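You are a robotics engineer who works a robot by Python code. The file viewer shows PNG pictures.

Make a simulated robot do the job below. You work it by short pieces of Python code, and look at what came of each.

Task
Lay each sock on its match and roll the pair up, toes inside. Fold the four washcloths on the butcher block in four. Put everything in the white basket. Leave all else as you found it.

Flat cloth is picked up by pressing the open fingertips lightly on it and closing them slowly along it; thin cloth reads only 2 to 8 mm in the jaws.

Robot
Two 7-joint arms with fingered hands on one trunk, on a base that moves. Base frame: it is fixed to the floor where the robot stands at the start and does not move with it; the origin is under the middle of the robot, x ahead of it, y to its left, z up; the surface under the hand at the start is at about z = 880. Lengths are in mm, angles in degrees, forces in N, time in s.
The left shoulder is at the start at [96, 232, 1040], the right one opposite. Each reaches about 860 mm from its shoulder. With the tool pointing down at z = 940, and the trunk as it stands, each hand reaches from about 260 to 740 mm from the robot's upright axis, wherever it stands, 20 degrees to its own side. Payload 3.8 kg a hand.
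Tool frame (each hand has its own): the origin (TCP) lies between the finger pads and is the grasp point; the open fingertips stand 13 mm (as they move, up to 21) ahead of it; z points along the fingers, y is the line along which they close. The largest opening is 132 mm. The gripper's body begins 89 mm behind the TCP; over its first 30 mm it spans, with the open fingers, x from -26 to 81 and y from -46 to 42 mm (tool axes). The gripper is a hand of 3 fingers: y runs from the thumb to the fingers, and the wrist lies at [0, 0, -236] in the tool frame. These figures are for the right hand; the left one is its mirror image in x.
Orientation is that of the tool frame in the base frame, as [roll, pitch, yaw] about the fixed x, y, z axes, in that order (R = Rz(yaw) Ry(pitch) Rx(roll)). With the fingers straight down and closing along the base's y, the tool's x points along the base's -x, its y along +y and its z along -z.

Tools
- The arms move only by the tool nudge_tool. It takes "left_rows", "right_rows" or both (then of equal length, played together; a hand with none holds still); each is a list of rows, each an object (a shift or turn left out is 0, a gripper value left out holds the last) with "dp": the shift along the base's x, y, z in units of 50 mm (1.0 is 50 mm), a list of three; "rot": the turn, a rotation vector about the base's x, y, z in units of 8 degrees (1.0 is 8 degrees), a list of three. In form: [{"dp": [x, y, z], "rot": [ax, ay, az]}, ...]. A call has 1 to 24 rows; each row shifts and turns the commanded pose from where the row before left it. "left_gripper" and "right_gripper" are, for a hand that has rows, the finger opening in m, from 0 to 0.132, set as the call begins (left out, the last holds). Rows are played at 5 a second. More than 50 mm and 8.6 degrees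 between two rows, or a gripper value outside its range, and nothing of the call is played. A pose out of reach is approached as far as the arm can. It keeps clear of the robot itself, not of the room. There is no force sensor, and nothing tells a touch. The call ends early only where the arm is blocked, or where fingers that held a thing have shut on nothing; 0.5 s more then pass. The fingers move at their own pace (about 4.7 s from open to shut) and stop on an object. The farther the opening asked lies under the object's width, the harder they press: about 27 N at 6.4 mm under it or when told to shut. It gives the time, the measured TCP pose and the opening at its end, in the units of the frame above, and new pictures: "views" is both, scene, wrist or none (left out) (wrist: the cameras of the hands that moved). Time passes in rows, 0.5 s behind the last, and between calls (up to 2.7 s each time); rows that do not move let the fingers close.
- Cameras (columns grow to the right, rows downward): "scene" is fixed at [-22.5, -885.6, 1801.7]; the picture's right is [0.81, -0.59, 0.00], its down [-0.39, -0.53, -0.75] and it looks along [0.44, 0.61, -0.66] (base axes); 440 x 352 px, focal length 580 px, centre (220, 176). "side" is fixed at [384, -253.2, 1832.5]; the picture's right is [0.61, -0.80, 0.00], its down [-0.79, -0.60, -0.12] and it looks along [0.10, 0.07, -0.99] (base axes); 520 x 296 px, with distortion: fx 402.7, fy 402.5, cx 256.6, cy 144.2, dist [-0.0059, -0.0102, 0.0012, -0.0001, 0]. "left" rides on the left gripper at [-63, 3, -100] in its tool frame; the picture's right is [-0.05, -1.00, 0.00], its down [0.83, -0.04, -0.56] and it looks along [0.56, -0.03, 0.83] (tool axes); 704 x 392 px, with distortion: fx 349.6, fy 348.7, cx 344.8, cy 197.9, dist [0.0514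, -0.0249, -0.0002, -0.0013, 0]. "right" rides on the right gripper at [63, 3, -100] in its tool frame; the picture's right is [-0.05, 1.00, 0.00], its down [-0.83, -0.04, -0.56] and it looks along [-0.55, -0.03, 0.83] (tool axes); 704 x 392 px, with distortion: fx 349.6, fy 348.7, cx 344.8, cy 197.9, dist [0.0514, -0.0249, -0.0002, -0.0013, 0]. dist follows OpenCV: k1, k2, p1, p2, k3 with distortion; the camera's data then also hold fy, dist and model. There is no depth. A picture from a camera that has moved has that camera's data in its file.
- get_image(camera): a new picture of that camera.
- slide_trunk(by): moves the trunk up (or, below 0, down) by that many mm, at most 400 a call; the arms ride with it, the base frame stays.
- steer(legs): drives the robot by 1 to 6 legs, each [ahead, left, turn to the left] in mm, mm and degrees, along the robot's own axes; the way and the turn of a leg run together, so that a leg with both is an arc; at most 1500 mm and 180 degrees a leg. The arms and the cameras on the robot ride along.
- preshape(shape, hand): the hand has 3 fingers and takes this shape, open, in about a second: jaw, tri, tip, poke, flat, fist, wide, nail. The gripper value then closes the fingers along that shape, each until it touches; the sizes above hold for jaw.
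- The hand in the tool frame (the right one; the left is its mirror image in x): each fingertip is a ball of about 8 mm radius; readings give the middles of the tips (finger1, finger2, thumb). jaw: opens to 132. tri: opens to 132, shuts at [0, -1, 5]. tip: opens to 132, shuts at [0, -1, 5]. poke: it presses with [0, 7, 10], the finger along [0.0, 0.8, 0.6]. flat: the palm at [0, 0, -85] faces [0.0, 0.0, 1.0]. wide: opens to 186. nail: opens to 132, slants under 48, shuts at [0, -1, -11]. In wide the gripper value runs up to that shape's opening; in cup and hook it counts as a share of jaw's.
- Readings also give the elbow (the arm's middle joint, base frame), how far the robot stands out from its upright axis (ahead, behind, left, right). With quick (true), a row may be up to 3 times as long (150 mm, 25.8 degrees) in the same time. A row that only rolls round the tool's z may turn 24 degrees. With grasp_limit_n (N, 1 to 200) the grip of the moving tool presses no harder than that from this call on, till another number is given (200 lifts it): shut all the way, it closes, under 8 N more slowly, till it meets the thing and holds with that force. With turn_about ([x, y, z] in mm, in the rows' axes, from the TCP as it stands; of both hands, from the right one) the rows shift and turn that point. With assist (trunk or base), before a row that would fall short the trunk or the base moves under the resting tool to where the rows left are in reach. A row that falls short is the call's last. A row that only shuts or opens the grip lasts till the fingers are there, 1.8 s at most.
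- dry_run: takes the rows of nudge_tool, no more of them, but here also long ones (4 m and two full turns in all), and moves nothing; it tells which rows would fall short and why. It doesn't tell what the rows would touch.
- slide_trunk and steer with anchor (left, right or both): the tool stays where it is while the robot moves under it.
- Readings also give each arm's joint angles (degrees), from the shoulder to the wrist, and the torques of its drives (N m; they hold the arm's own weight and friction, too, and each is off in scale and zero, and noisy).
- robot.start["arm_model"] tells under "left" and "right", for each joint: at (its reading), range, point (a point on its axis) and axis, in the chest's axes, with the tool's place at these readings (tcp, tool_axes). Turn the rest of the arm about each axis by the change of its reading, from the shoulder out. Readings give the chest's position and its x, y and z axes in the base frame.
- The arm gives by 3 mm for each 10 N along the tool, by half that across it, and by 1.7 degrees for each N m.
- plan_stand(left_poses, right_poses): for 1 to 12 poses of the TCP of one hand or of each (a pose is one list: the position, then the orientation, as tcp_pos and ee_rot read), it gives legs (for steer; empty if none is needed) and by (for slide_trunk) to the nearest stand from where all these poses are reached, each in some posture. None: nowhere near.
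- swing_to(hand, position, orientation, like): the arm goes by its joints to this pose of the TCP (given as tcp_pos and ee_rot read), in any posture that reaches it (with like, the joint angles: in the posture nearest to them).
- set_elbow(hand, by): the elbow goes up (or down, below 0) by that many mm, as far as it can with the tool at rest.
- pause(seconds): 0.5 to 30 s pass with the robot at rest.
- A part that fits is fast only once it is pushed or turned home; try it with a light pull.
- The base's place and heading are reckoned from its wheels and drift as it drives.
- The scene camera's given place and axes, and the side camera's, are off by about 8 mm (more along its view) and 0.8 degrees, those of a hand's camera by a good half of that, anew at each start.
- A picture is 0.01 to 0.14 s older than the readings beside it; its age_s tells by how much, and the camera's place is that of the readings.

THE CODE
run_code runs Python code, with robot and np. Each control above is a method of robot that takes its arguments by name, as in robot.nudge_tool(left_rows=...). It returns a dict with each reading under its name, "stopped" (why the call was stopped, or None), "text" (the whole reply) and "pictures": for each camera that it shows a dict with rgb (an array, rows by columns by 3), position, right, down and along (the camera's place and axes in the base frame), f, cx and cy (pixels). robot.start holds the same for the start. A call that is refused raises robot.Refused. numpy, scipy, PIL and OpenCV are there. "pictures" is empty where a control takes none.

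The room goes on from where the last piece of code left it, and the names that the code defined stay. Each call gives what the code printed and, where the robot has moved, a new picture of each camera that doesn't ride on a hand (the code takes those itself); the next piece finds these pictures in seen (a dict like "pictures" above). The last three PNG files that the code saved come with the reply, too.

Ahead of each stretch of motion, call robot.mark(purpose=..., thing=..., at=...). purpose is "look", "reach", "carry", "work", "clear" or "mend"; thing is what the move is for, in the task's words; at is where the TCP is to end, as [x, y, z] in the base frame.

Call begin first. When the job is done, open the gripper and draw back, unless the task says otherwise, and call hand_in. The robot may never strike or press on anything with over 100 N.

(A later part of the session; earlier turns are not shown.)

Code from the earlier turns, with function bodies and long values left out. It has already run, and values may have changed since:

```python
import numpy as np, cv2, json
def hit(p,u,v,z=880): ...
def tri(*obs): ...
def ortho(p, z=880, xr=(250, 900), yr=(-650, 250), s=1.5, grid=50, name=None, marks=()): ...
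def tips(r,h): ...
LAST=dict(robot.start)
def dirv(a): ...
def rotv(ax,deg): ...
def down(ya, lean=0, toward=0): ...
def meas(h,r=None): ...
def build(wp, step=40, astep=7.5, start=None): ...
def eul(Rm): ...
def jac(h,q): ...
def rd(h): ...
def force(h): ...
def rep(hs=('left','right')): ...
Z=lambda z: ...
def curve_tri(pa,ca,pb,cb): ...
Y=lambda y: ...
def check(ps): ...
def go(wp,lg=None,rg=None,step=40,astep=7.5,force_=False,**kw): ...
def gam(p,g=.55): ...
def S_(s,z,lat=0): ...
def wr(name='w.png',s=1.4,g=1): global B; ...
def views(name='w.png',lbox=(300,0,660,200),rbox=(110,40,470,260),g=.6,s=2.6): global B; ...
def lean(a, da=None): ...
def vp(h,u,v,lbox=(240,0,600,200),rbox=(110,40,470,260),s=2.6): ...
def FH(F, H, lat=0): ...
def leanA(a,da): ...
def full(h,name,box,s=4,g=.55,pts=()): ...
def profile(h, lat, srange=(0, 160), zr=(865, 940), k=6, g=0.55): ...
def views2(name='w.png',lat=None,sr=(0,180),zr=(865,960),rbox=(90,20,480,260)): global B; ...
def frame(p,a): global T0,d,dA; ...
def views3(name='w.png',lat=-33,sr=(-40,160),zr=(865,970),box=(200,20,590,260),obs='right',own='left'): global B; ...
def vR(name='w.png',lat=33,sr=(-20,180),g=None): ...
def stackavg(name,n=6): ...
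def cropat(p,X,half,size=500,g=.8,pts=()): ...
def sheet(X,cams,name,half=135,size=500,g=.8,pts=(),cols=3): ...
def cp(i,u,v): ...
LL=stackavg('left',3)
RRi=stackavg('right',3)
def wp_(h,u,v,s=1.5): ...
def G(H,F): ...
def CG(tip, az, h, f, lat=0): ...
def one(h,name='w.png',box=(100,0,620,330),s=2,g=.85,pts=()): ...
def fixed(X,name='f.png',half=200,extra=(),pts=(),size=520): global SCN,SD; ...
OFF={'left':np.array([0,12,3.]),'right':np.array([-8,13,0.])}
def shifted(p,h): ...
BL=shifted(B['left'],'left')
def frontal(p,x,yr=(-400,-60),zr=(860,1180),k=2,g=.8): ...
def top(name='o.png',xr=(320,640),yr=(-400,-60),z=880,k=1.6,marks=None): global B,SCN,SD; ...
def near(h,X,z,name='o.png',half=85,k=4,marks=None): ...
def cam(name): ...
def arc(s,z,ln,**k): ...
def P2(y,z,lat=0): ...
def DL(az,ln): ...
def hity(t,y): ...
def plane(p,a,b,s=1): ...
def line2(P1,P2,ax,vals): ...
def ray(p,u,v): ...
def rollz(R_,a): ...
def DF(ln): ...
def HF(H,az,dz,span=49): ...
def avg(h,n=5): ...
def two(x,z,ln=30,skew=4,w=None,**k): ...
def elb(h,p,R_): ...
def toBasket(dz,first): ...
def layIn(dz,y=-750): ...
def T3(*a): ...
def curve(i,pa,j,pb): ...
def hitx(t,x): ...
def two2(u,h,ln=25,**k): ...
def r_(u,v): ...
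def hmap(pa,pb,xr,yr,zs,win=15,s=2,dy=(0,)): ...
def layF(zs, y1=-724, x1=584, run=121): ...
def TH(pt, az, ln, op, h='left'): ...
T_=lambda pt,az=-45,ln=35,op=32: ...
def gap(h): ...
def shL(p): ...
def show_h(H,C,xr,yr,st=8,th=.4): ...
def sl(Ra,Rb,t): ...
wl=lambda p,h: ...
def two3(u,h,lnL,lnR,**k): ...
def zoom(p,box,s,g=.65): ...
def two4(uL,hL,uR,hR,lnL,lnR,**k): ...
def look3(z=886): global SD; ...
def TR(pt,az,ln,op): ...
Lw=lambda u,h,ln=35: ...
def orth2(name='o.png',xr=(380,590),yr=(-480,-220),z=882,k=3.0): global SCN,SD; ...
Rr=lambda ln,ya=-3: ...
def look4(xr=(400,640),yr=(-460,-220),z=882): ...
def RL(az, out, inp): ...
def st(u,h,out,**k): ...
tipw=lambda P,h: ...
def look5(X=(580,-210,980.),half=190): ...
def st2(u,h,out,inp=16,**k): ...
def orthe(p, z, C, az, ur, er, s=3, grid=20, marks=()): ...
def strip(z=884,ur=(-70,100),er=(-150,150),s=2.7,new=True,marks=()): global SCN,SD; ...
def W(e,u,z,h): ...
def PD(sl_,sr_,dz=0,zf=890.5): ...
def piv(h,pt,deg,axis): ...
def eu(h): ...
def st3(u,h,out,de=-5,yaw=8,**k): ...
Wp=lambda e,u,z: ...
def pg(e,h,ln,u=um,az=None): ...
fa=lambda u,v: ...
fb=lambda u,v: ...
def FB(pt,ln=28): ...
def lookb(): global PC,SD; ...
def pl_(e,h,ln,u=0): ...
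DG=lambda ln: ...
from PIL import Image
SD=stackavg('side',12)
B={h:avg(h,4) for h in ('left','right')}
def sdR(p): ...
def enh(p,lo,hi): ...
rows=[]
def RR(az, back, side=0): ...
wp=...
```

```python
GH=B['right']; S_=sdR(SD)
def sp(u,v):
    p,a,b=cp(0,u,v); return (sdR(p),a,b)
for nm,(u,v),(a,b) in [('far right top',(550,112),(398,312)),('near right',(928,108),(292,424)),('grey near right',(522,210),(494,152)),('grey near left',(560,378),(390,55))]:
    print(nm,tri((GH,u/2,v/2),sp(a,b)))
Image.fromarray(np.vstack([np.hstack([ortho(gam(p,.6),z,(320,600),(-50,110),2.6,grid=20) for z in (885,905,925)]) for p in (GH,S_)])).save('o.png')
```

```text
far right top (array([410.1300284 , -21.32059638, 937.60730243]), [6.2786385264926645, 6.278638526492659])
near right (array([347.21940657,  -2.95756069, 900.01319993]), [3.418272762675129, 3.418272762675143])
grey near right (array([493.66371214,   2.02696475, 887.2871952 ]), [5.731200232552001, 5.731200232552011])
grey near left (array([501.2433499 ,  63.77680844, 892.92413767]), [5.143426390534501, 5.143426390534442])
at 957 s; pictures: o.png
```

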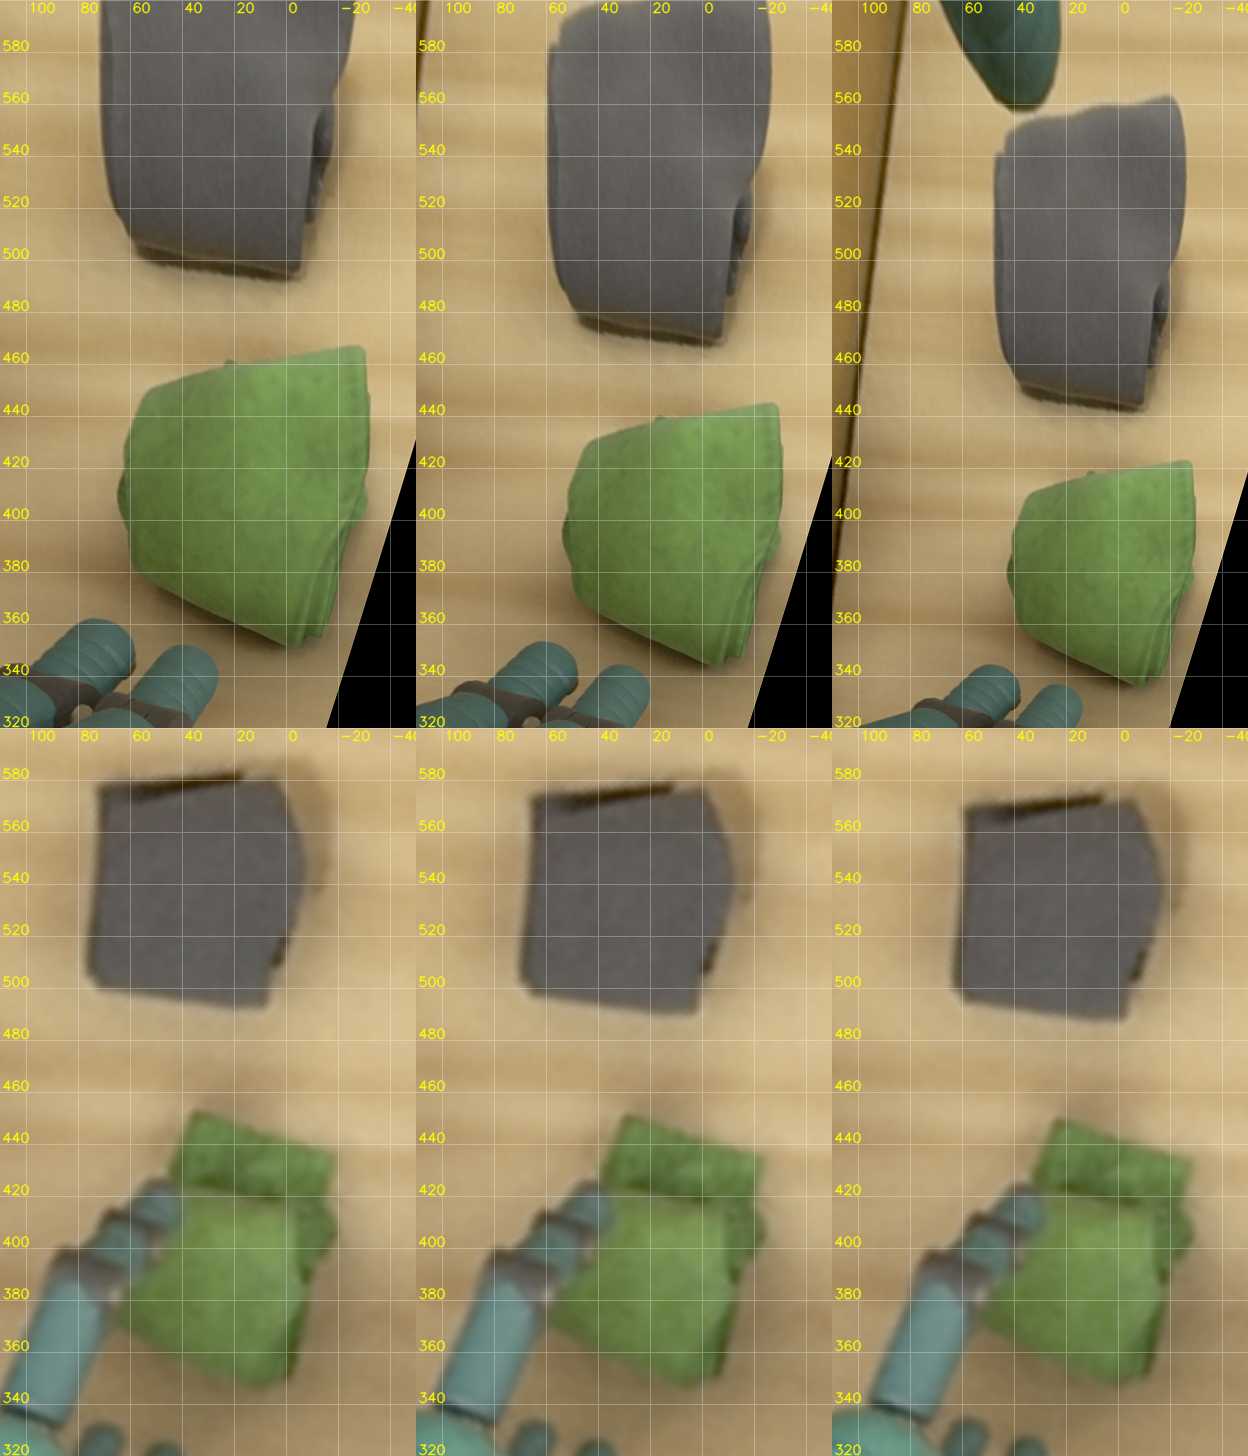

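```python
P0=robot.start['pictures']
print(P0.keys())
s0=dict(SD,rgb=P0['side']['rgb'])
ortho(gam(s0,.8),880,(260,820),(-560,200),1.7,grid=50,name='o.png')
Image.fromarray(zoom(GH,(130,10,490,210),4,.55)).save('z.png')
import os,time
print(sorted([(f,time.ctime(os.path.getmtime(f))[11:19]) for f in os.listdir('.') if f.endswith('.png')],key=lambda t:t[1]))
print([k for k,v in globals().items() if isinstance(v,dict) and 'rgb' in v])
```

```text
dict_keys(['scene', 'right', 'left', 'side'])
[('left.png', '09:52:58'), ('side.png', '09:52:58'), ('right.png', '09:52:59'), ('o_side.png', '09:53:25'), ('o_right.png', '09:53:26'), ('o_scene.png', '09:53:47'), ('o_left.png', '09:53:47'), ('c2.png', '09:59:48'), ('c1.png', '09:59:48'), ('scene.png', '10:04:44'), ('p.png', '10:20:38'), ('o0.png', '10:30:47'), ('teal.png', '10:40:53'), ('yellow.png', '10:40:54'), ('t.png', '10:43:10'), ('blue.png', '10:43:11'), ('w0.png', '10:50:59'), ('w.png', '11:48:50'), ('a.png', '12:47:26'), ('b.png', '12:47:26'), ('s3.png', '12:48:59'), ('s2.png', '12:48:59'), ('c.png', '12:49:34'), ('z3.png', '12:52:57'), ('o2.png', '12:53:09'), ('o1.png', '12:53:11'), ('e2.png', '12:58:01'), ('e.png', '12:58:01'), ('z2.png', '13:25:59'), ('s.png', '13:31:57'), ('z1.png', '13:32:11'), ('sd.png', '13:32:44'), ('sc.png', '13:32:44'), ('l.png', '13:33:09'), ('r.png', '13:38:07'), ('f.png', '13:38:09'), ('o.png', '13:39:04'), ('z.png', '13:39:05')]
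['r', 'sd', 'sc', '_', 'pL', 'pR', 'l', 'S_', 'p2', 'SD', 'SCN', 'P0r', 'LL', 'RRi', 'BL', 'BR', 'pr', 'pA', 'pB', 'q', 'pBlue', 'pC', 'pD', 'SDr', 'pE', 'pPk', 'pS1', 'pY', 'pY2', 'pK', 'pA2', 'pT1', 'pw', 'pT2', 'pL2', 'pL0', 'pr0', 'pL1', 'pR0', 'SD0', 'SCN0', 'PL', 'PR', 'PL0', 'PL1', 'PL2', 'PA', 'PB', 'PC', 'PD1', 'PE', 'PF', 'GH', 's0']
at 957 s; pictures: o.png, z.png
```

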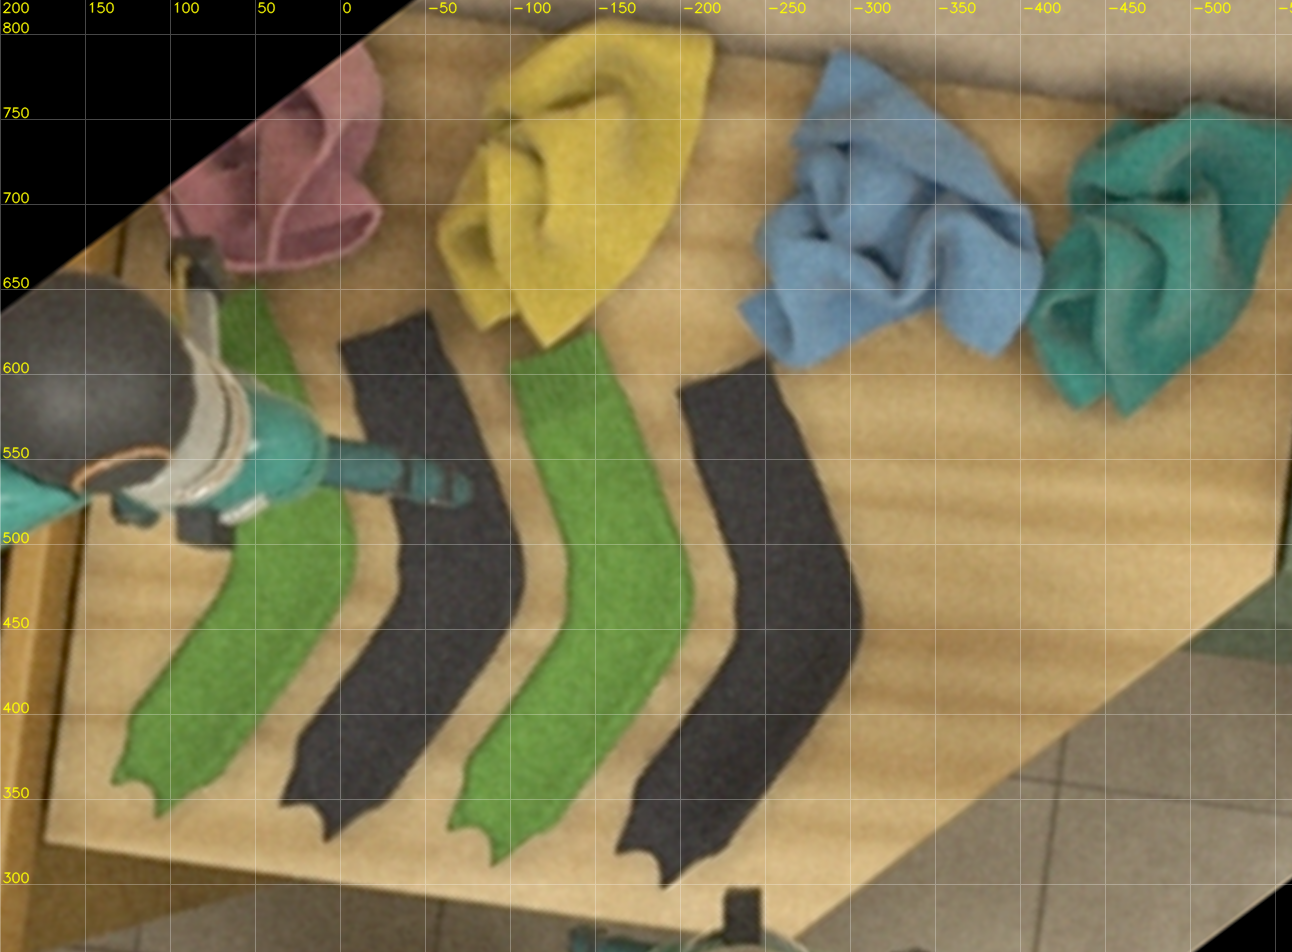

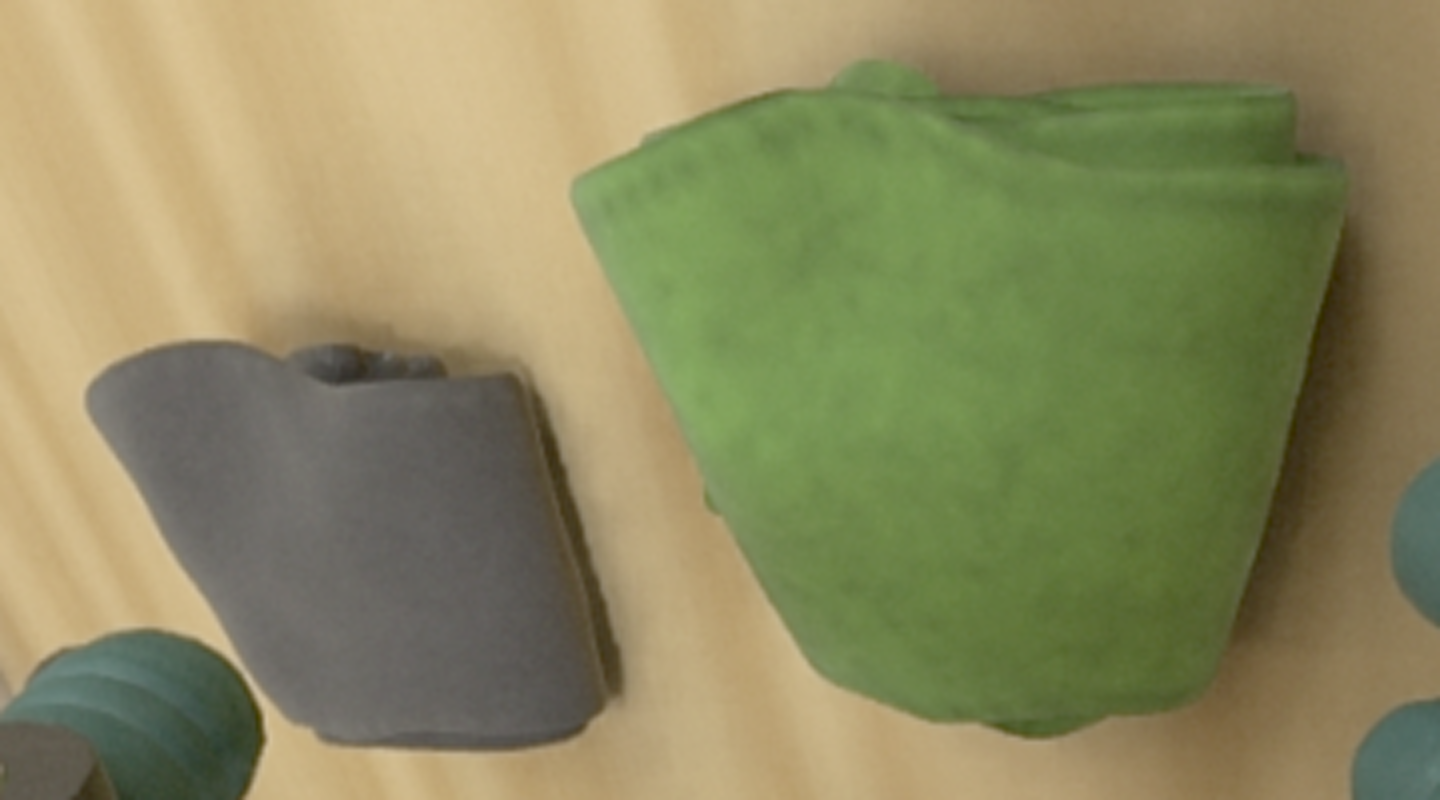

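```python
names=[k for k,v in list(globals().items()) if isinstance(v,dict) and 'rgb' in v and k!='_']
ims=[]
for k in names[:25]:
    im=cv2.resize(np.asarray(globals()[k]['rgb']).astype(np.uint8),(352,196)); cv2.putText(im,k,(4,18),0,.6,(255,255,0),2); ims.append(im)
Image.fromarray(np.vstack([np.hstack(ims[i:i+5]) for i in range(0,25,5)])).save('z.png')
ims=[cv2.resize(np.asarray(Image.open(f).convert('RGB')),(880,600)) for f in ('p.png','o0.png')]
Image.fromarray(np.hstack(ims)).save('z2.png')
print(sorted(os.listdir('.')))
```

```text
['.link', '.mark', '.new', '.shown', 'a.png', 'b.png', 'blue.png', 'c.png', 'c1.png', 'c2.png', 'e.png', 'e2.png', 'f.png', 'l.png', 'left.png', 'now.json', 'o.png', 'o0.png', 'o1.png', 'o2.png', 'o_left.png', 'o_right.png', 'o_scene.png', 'o_side.png', 'p.png', 'pics', 'printed.txt', 'r.png', 'right.png', 's.png', 's2.png', 's3.png', 'sc.png', 'scene.png', 'sd.png', 'side.png', 't.png', 'teal.png', 'w.png', 'w0.png', 'yellow.png', 'z.png', 'z1.png', 'z2.png', 'z3.png']
at 957 s; pictures: z.png, z2.png
```

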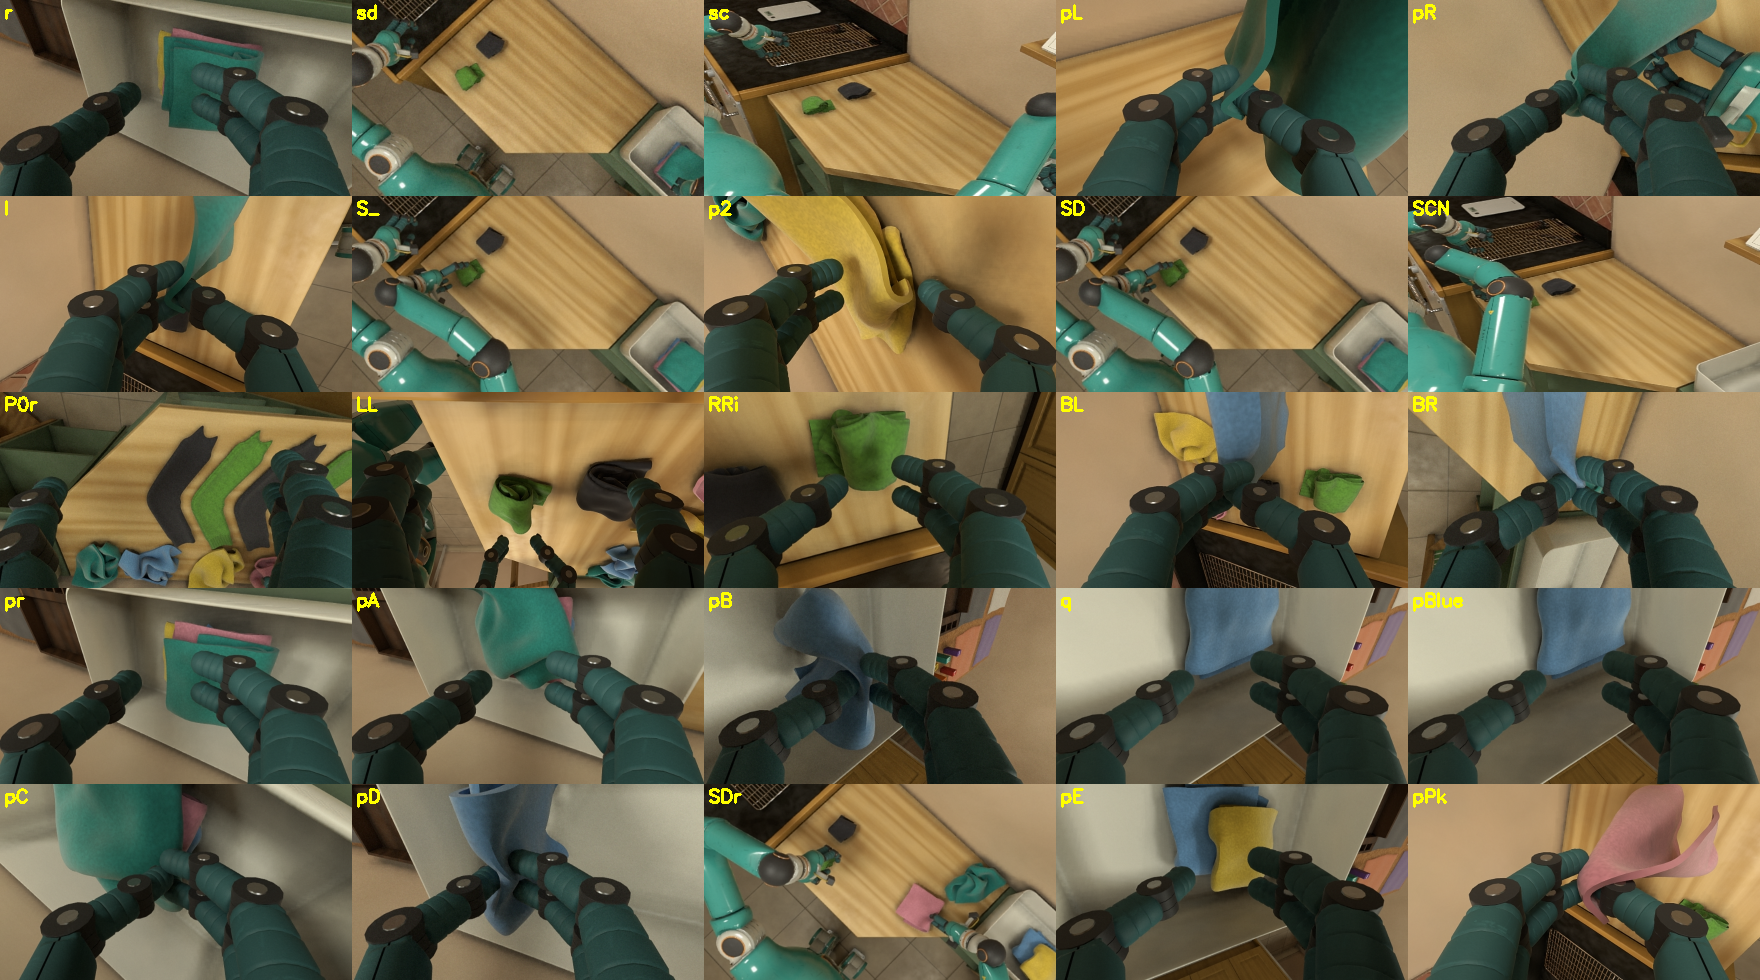

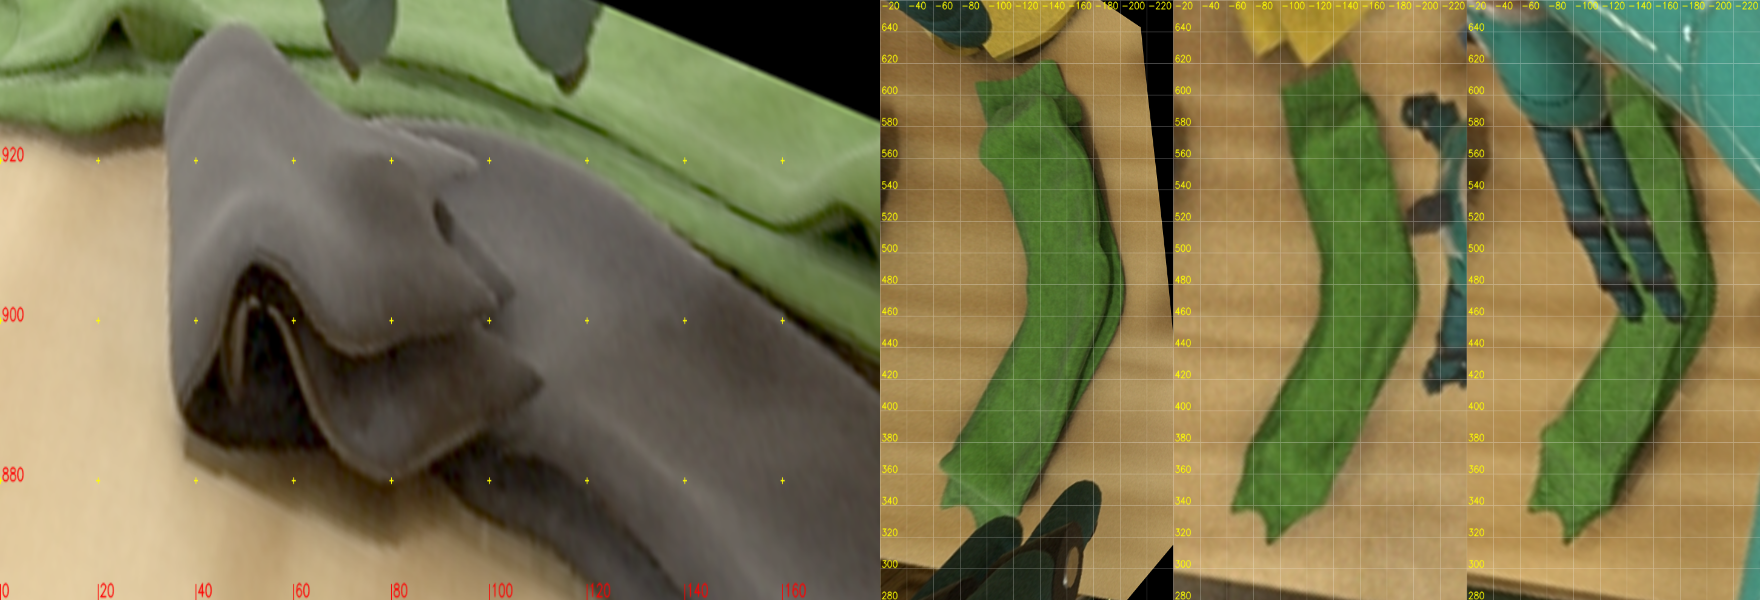

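```python
a=zoom(LL,(250,110,630,300),4.6,.5)
Image.fromarray(a).save('z.png')
b=zoom(RRi,(190,20,430,210),3.6,.6);c=zoom(BL,(465,120,645,262),4.8,.6)
h_=min(b.shape[0],c.shape[0])
Image.fromarray(np.hstack([b[:h_],c[:h_]])).save('z2.png')
print(LL['position'],RRi['position'],BL['position'])
```

```text
[ 453.4  237.1 1061.5] [ 412.1  -60.5 1063.3] [ 373.4 -172.  1236. ]
at 957 s; pictures: z.png, z2.png
```

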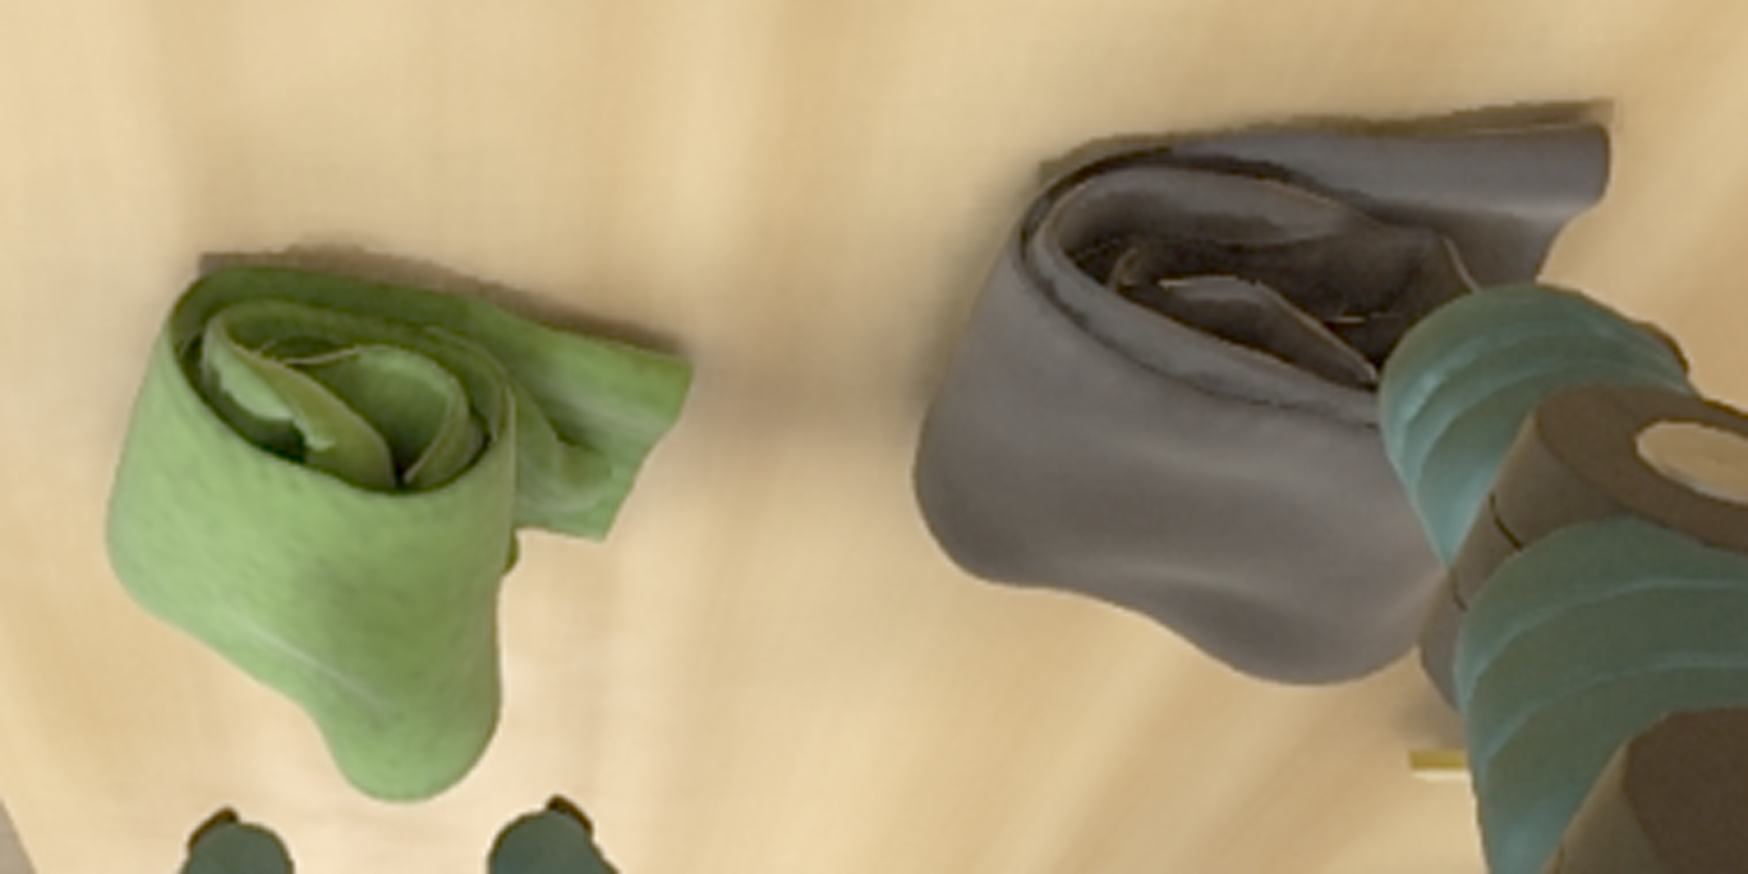

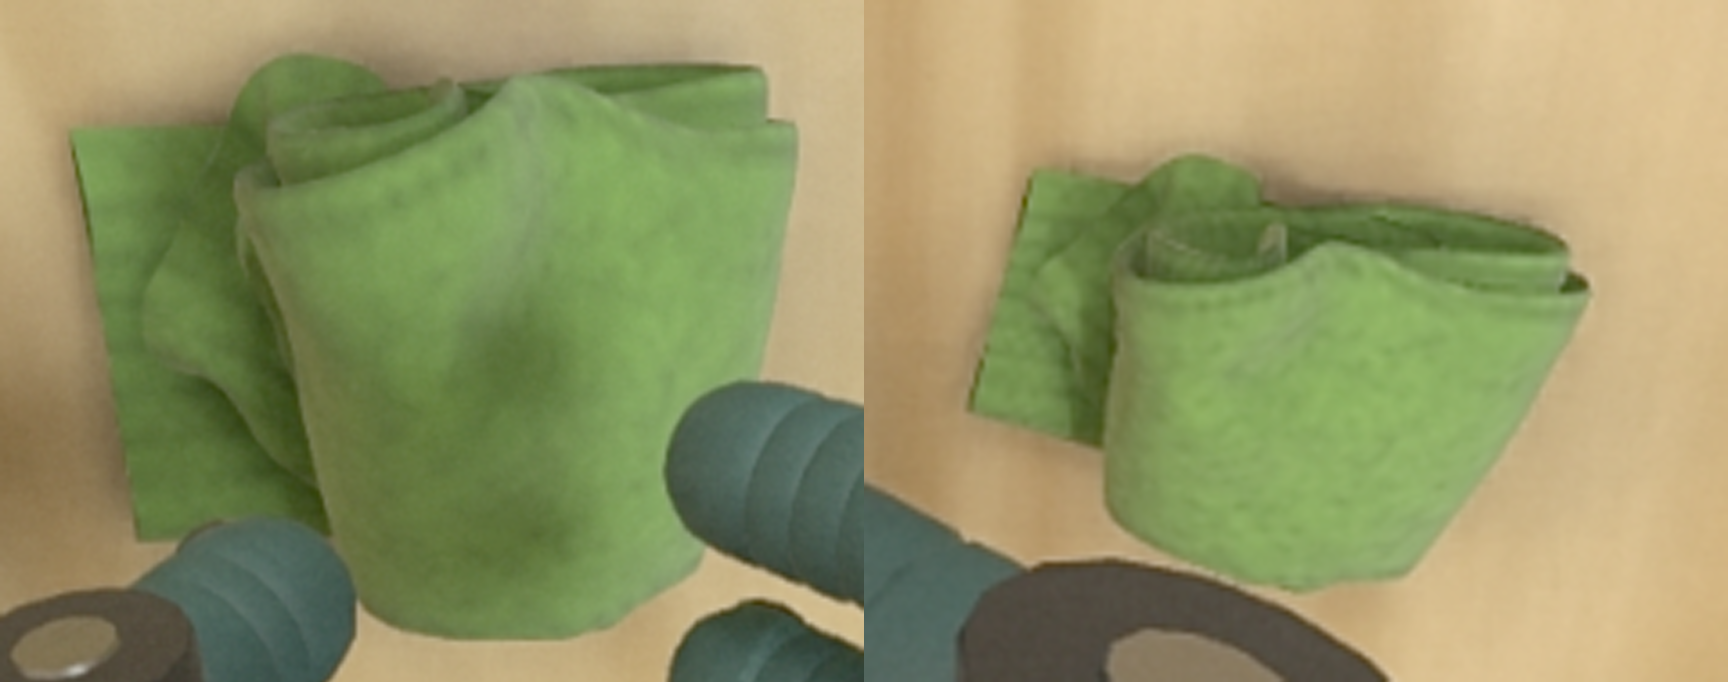

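```python
robot.mark(purpose='reach',thing='green sock roll',at=[387,13,910])
Rg=RR(-14,22)
go([{'right':((387,13,910),Rg),'n':4}],quiet=True)
print(tips(LAST,'right'))
Image.fromarray(gam(cam('right'),.75)['rgb'].astype(np.uint8)).save('a.png')
go([{'right':((387,13,909),Rg),'n':14}],rg=0,grasp_limit_n=6)
print(gap('right'),LAST['right_opening'])
B['right']=avg('right',2)
Image.fromarray(gam(B['right'],.75)['rgb'].astype(np.uint8)).resize((1408,784),Image.LANCZOS).save('r.png')
fixed(np.array([400,15,910.]),half=130,size=600)
```

```text
[[ 3.37173967e+02  1.36826119e+01  8.84853916e+02]
 [ 3.43053433e+02  3.57134801e+01  8.84518171e+02]
 [ 4.37931021e+02 -1.07138843e-01  9.25889497e+02]]
t 965.1 stopped: None base [-17.0, -228.2, 0.1] chest [35.2, -225.2, 1023.4]
  left [ 399.6  166.1 1095. ] err [-0.4  1.1  0. ] 0.3 open 24.8 q [142, 113, -61, 129, -84, 107, -111] tq [4.98, -2.59, 3.41, -3.03]
  right [386.9  13.4 908.9] err [-0.1  0.4 -0.1] 0.4 open 4.8 q [151, 0, -84, 68, -83, 91, 112] tq [10.67, 6.19, 6.86, -3.59]
27.309521732835595 4.8
at 965 s; pictures: scene, side, a.png, r.png, f.png
```

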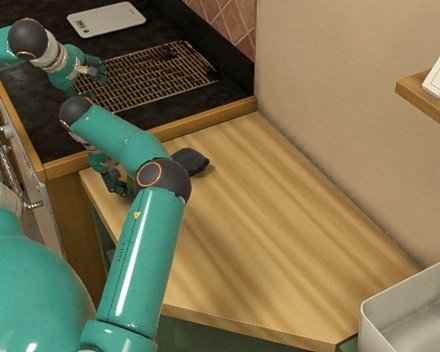

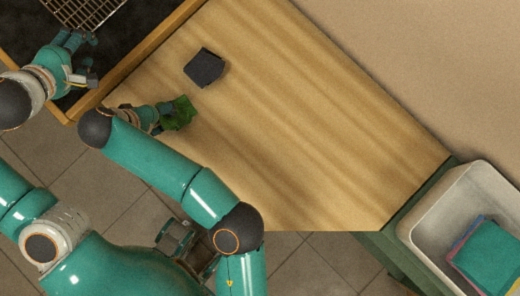

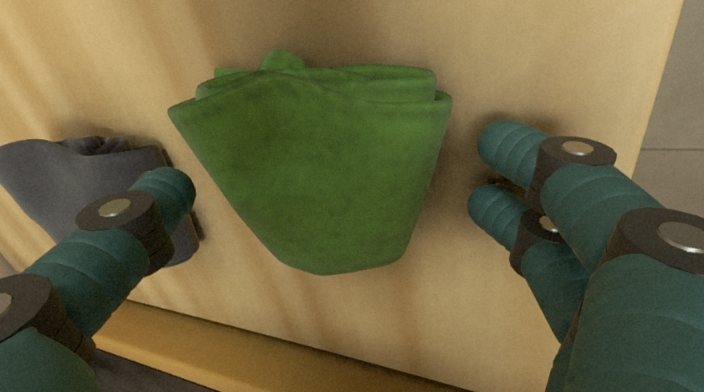

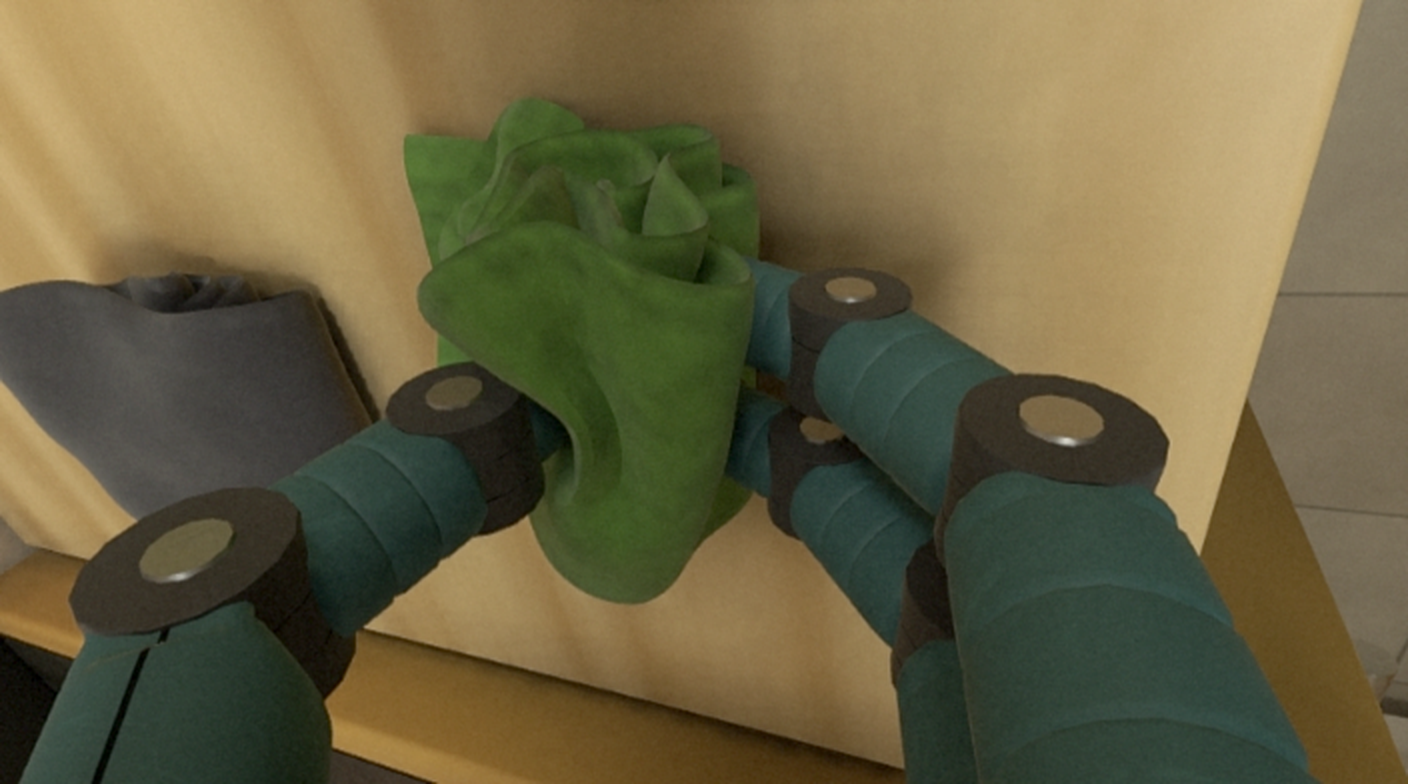

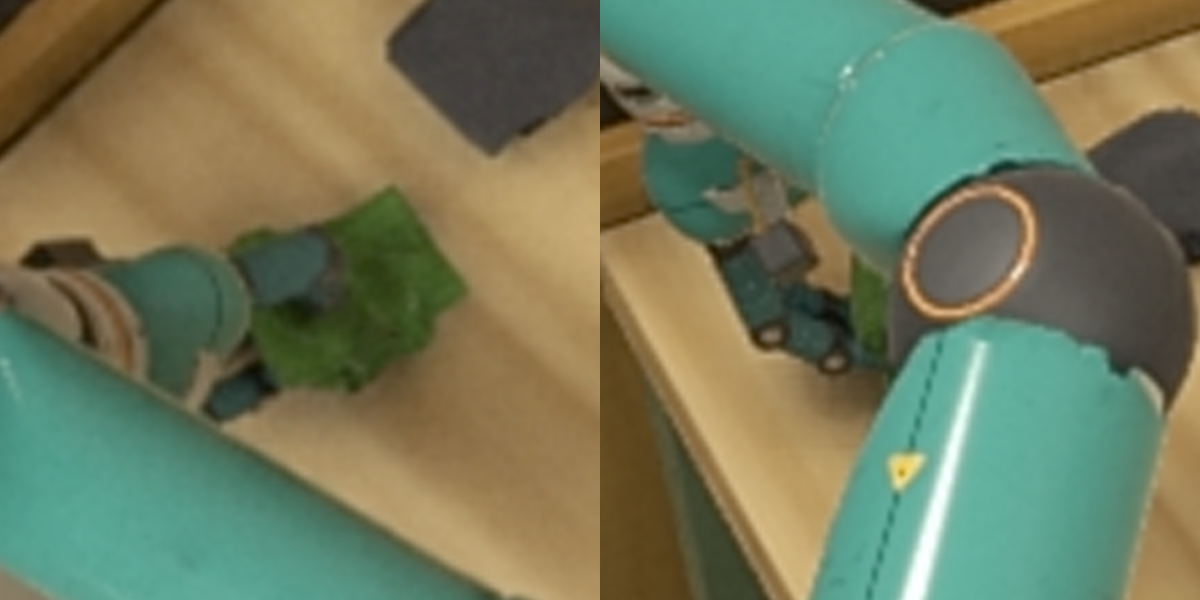

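```python
robot.mark(purpose='carry',thing='green sock roll',at=[548,-630,908])
go([{'right':((392,10,960),Rg),'n':4},
    {'right':((430,-110,1030),RR(-12,26)),'step':32},
    {'right':((515,-400,1085),RR(-8,33)),'step':38}])
print(gap('right'),LAST['right_opening'],LAST['right_fingertips'])
fixed(np.array([520,-410,1055.]),half=140,size=600,extra=('right',))
Image.fromarray(gam(B['right'],.75)['rgb'].astype(np.uint8)).resize((1408,784),Image.LANCZOS).save('r.png')
```

```text
t 969.2 stopped: None base [-17.0, -228.2, 0.1] chest [35.1, -225.2, 1023.4]
  left [ 399.4  166.2 1095. ] err [-0.6  1.2  0. ] 0.3 open 24.8 q [142, 113, -61, 129, -84, 107, -111] tq [5.32, -3.12, 3.4, -3.18]
  right [ 513.6 -399.9 1084.6] err [-1.4  0.1 -0.4] 0.2 open 4.8 q [150, 75, -78, 111, -86, 96, 76] tq [9.52, -0.29, 7.6, -3.78]
27.300990992197136 4.8 [[12.1, 9.6, 6.1], [-12.5, 7.6, 7.3], [0.2, -18.7, 5.1]]
at 971 s; pictures: scene, side, f.png, r.png
```

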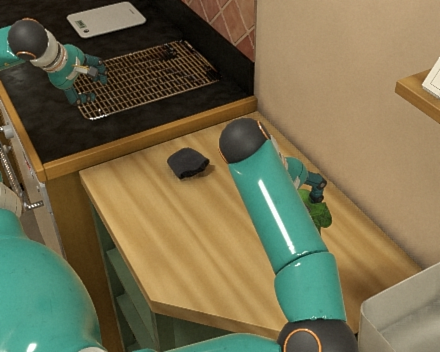

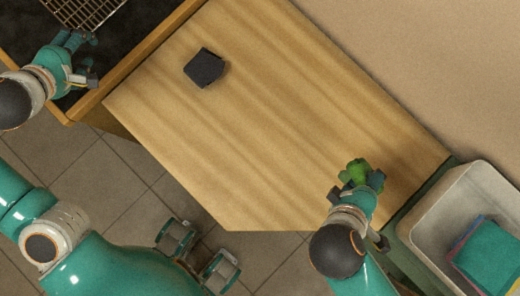

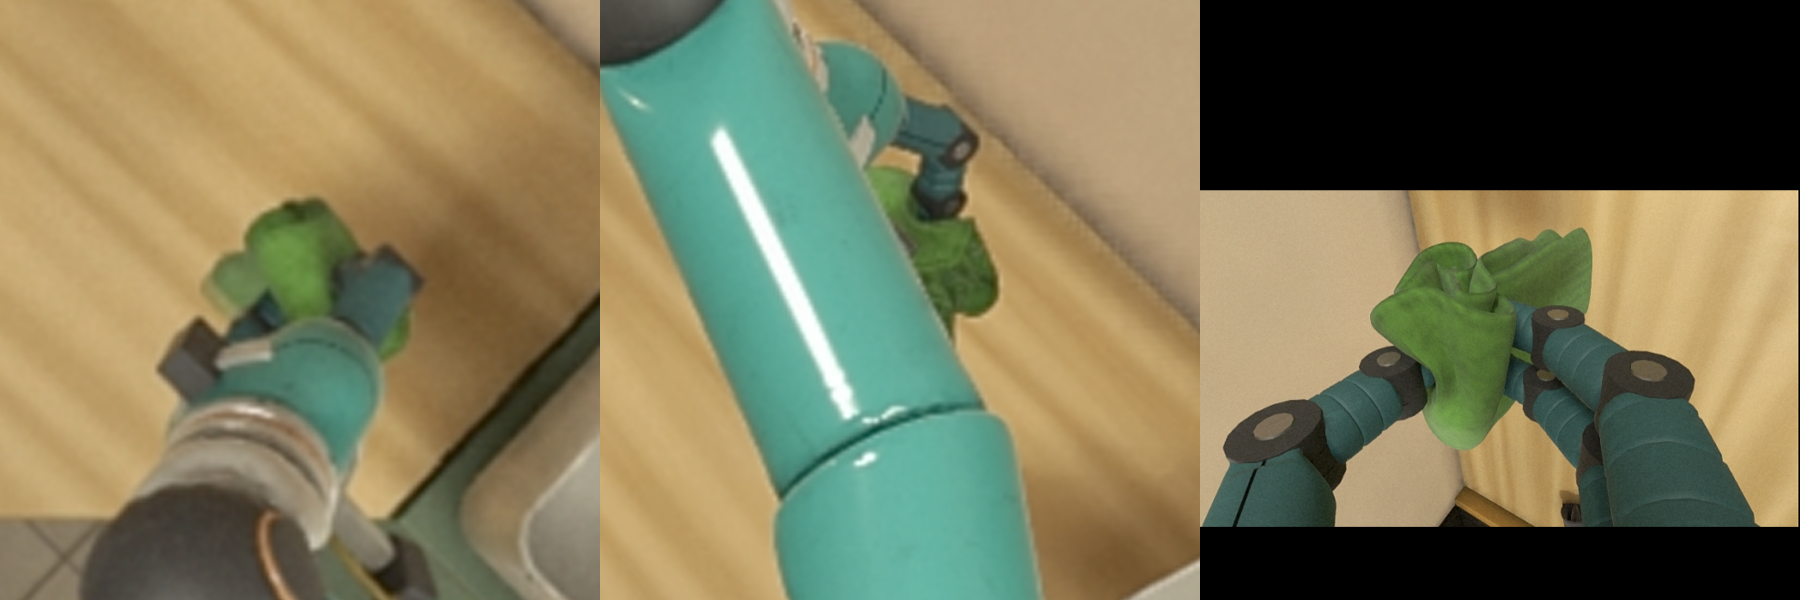

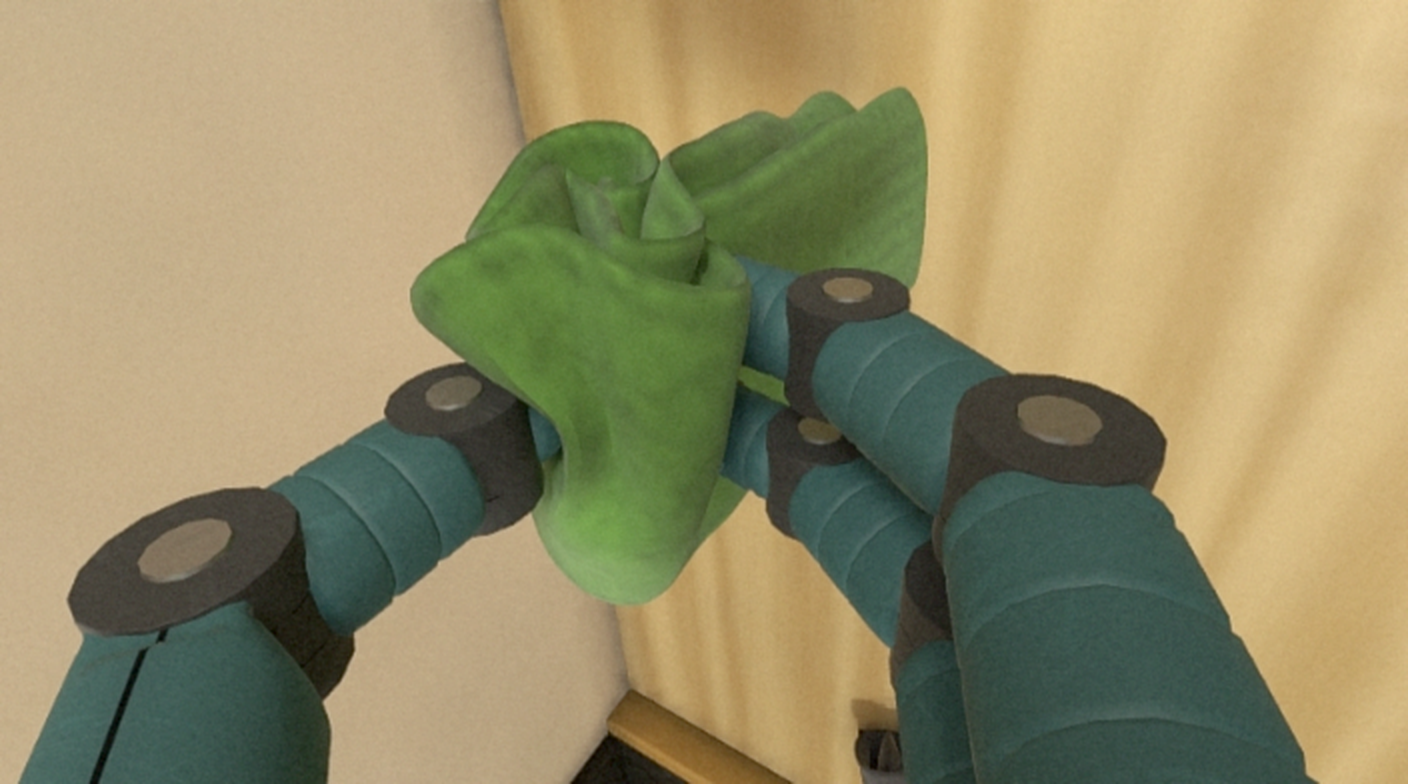

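```python
H=B['right'];p0,R0=meas('right')
for u,v in [(905,90),(828,93),(918,275),(600,122),(415,290),(630,600)]:
    print((u,v),[np.round(hit(H,u/2,v/2,z)-p0) for z in (1060,1030,1010,995,980)])
print(tri((H,918/2,280/2),sp(205,287)))
print(np.round(tips(LAST,'right')-p0))
```

```text
(905, 90) [array([-33., -38., -25.]), array([-23., -33., -55.]), array([-16., -30., -75.]), array([-11., -28., -90.]), array([  -6.,  -25., -105.])]
(828, 93) [array([-22., -38., -25.]), array([ -8., -34., -55.]), array([  1., -31., -75.]), array([  7., -29., -90.]), array([  14.,  -26., -105.])]
(918, 275) [array([-35., -10., -25.]), array([-25.,   2., -55.]), array([-19.,  10., -75.]), array([-14.,  17., -90.]), array([  -9.,   23., -105.])]
(600, 122) [array([ 23., -37., -25.]), array([ 50., -32., -55.]), array([ 67., -29., -75.]), array([ 81., -26., -90.]), array([  94.,  -24., -105.])]
(415, 290) [array([102.,   2., -25.]), array([151.,  18., -55.]), array([184.,  29., -75.]), array([208.,  37., -90.]), array([ 233.,   45., -105.])]
(630, 600) [array([ 53.,  99., -25.]), array([ 88., 143., -55.]), array([111., 172., -75.]), array([128., 194., -90.]), array([ 146.,  216., -105.])]
(array([ 504.64016847, -372.06466099,  972.75369775]), [2.1381282222633335, 2.138128222263252])
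[[ -6. -11. -10.]
 [ -1.  13. -10.]
 [ 18.  -3.   6.]]
at 971 s; pictures: none, as the robot has not moved
```

```python
wpA=[{'right':((570,-490,1120),RR(-8,42)),'step':36},
     {'right':((622,-630,1118),RR(-7.5,42)),'step':36},
     {'right':((642,-640,1030),RR(-7.5,22,3)),'step':25}]
wpB=[{'right':((648,-641,992),RR(-7.5,14,5)),'step':20},
     {'right':((622,-639,952),RR(-7.5,6,6)),'step':16},
     {'right':((578,-634,922),RR(-7.5,-6,8)),'step':16},
     {'right':((548,-630,910),RR(-7.5,-22,8)),'step':12,'astep':5}]
print(check(build(wpA+wpB)))
for w in wpA+wpB:
    p,Rm=w['right'];p=np.array(p,float)
    print(p,'wrist',np.round(p-236*Rm[:,2]),'cam',[np.round(p+Rm@np.array(c)) for c in ((81,-15,-89),(81,15,-89))],'side',np.round(p+Rm@np.array((-28,0,-110))))
if check(build(wpA)):
    go(wpA)
    B['right']=avg('right',4)
    Image.fromarray(gam(B['right'],.75)['rgb'].astype(np.uint8)).resize((1408,784),Image.LANCZOS).save('r.png')
    Image.fromarray(np.hstack([ortho(enh(B['right'],10,200),z,(440,760),(-760,-500),2.2,grid=20) for z in (882,960,1004)])).save('o.png')
```

```text
True
[ 570. -490. 1120.] wrist [ 414. -468. 1295.] cam [array([ 511., -563., 1196.]), array([ 489., -560., 1176.])] side [ 501. -452. 1202.]
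[ 622. -630. 1118.] wrist [ 465. -609. 1293.] cam [array([ 563., -704., 1194.]), array([ 541., -701., 1174.])] side [ 553. -593. 1200.]
[ 642. -640. 1030.] wrist [ 556. -616. 1249.] cam [array([ 611., -713., 1122.]), array([ 584., -709., 1111.])] side [ 606. -601. 1130.]
[ 648. -641.  992.] wrist [ 594. -613. 1220.] cam [array([ 630., -712., 1089.]), array([ 601., -708., 1081.])] side [ 627. -600. 1096.]
[ 622. -639.  952.] wrist [ 601. -611. 1185.] cam [array([ 617., -710., 1050.]), array([ 588., -706., 1047.])] side [ 616. -599. 1058.]
[ 578. -634.  922.] wrist [ 607. -605. 1154.] cam [array([ 594., -705., 1019.]), array([ 565., -701., 1022.])] side [ 595. -593. 1026.]
[ 548. -630.  910.] wrist [ 639. -609. 1127.] cam [array([ 590., -704.,  997.]), array([ 562., -700., 1008.])] side [ 593. -592. 1007.]
t 973.9 stopped: None base [-17.0, -228.2, 0.1] chest [35.2, -225.4, 1023.7]
  left [ 399.7  166.  1095.1] err [-0.3  1.   0.1] 0.3 open 24.8 q [142, 113, -61, 129, -84, 107, -111] tq [4.6, -2.22, 3.39, -2.82]
  right [ 641.2 -639.3 1030. ] err [-0.8  0.7  0. ] 0.2 open 4.4 q [137, 81, -85, 70, -88, 90, 26] tq [10.16, -0.05, 8.31, -2.08]
at 975 s; pictures: scene, side, r.png, o.png
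```

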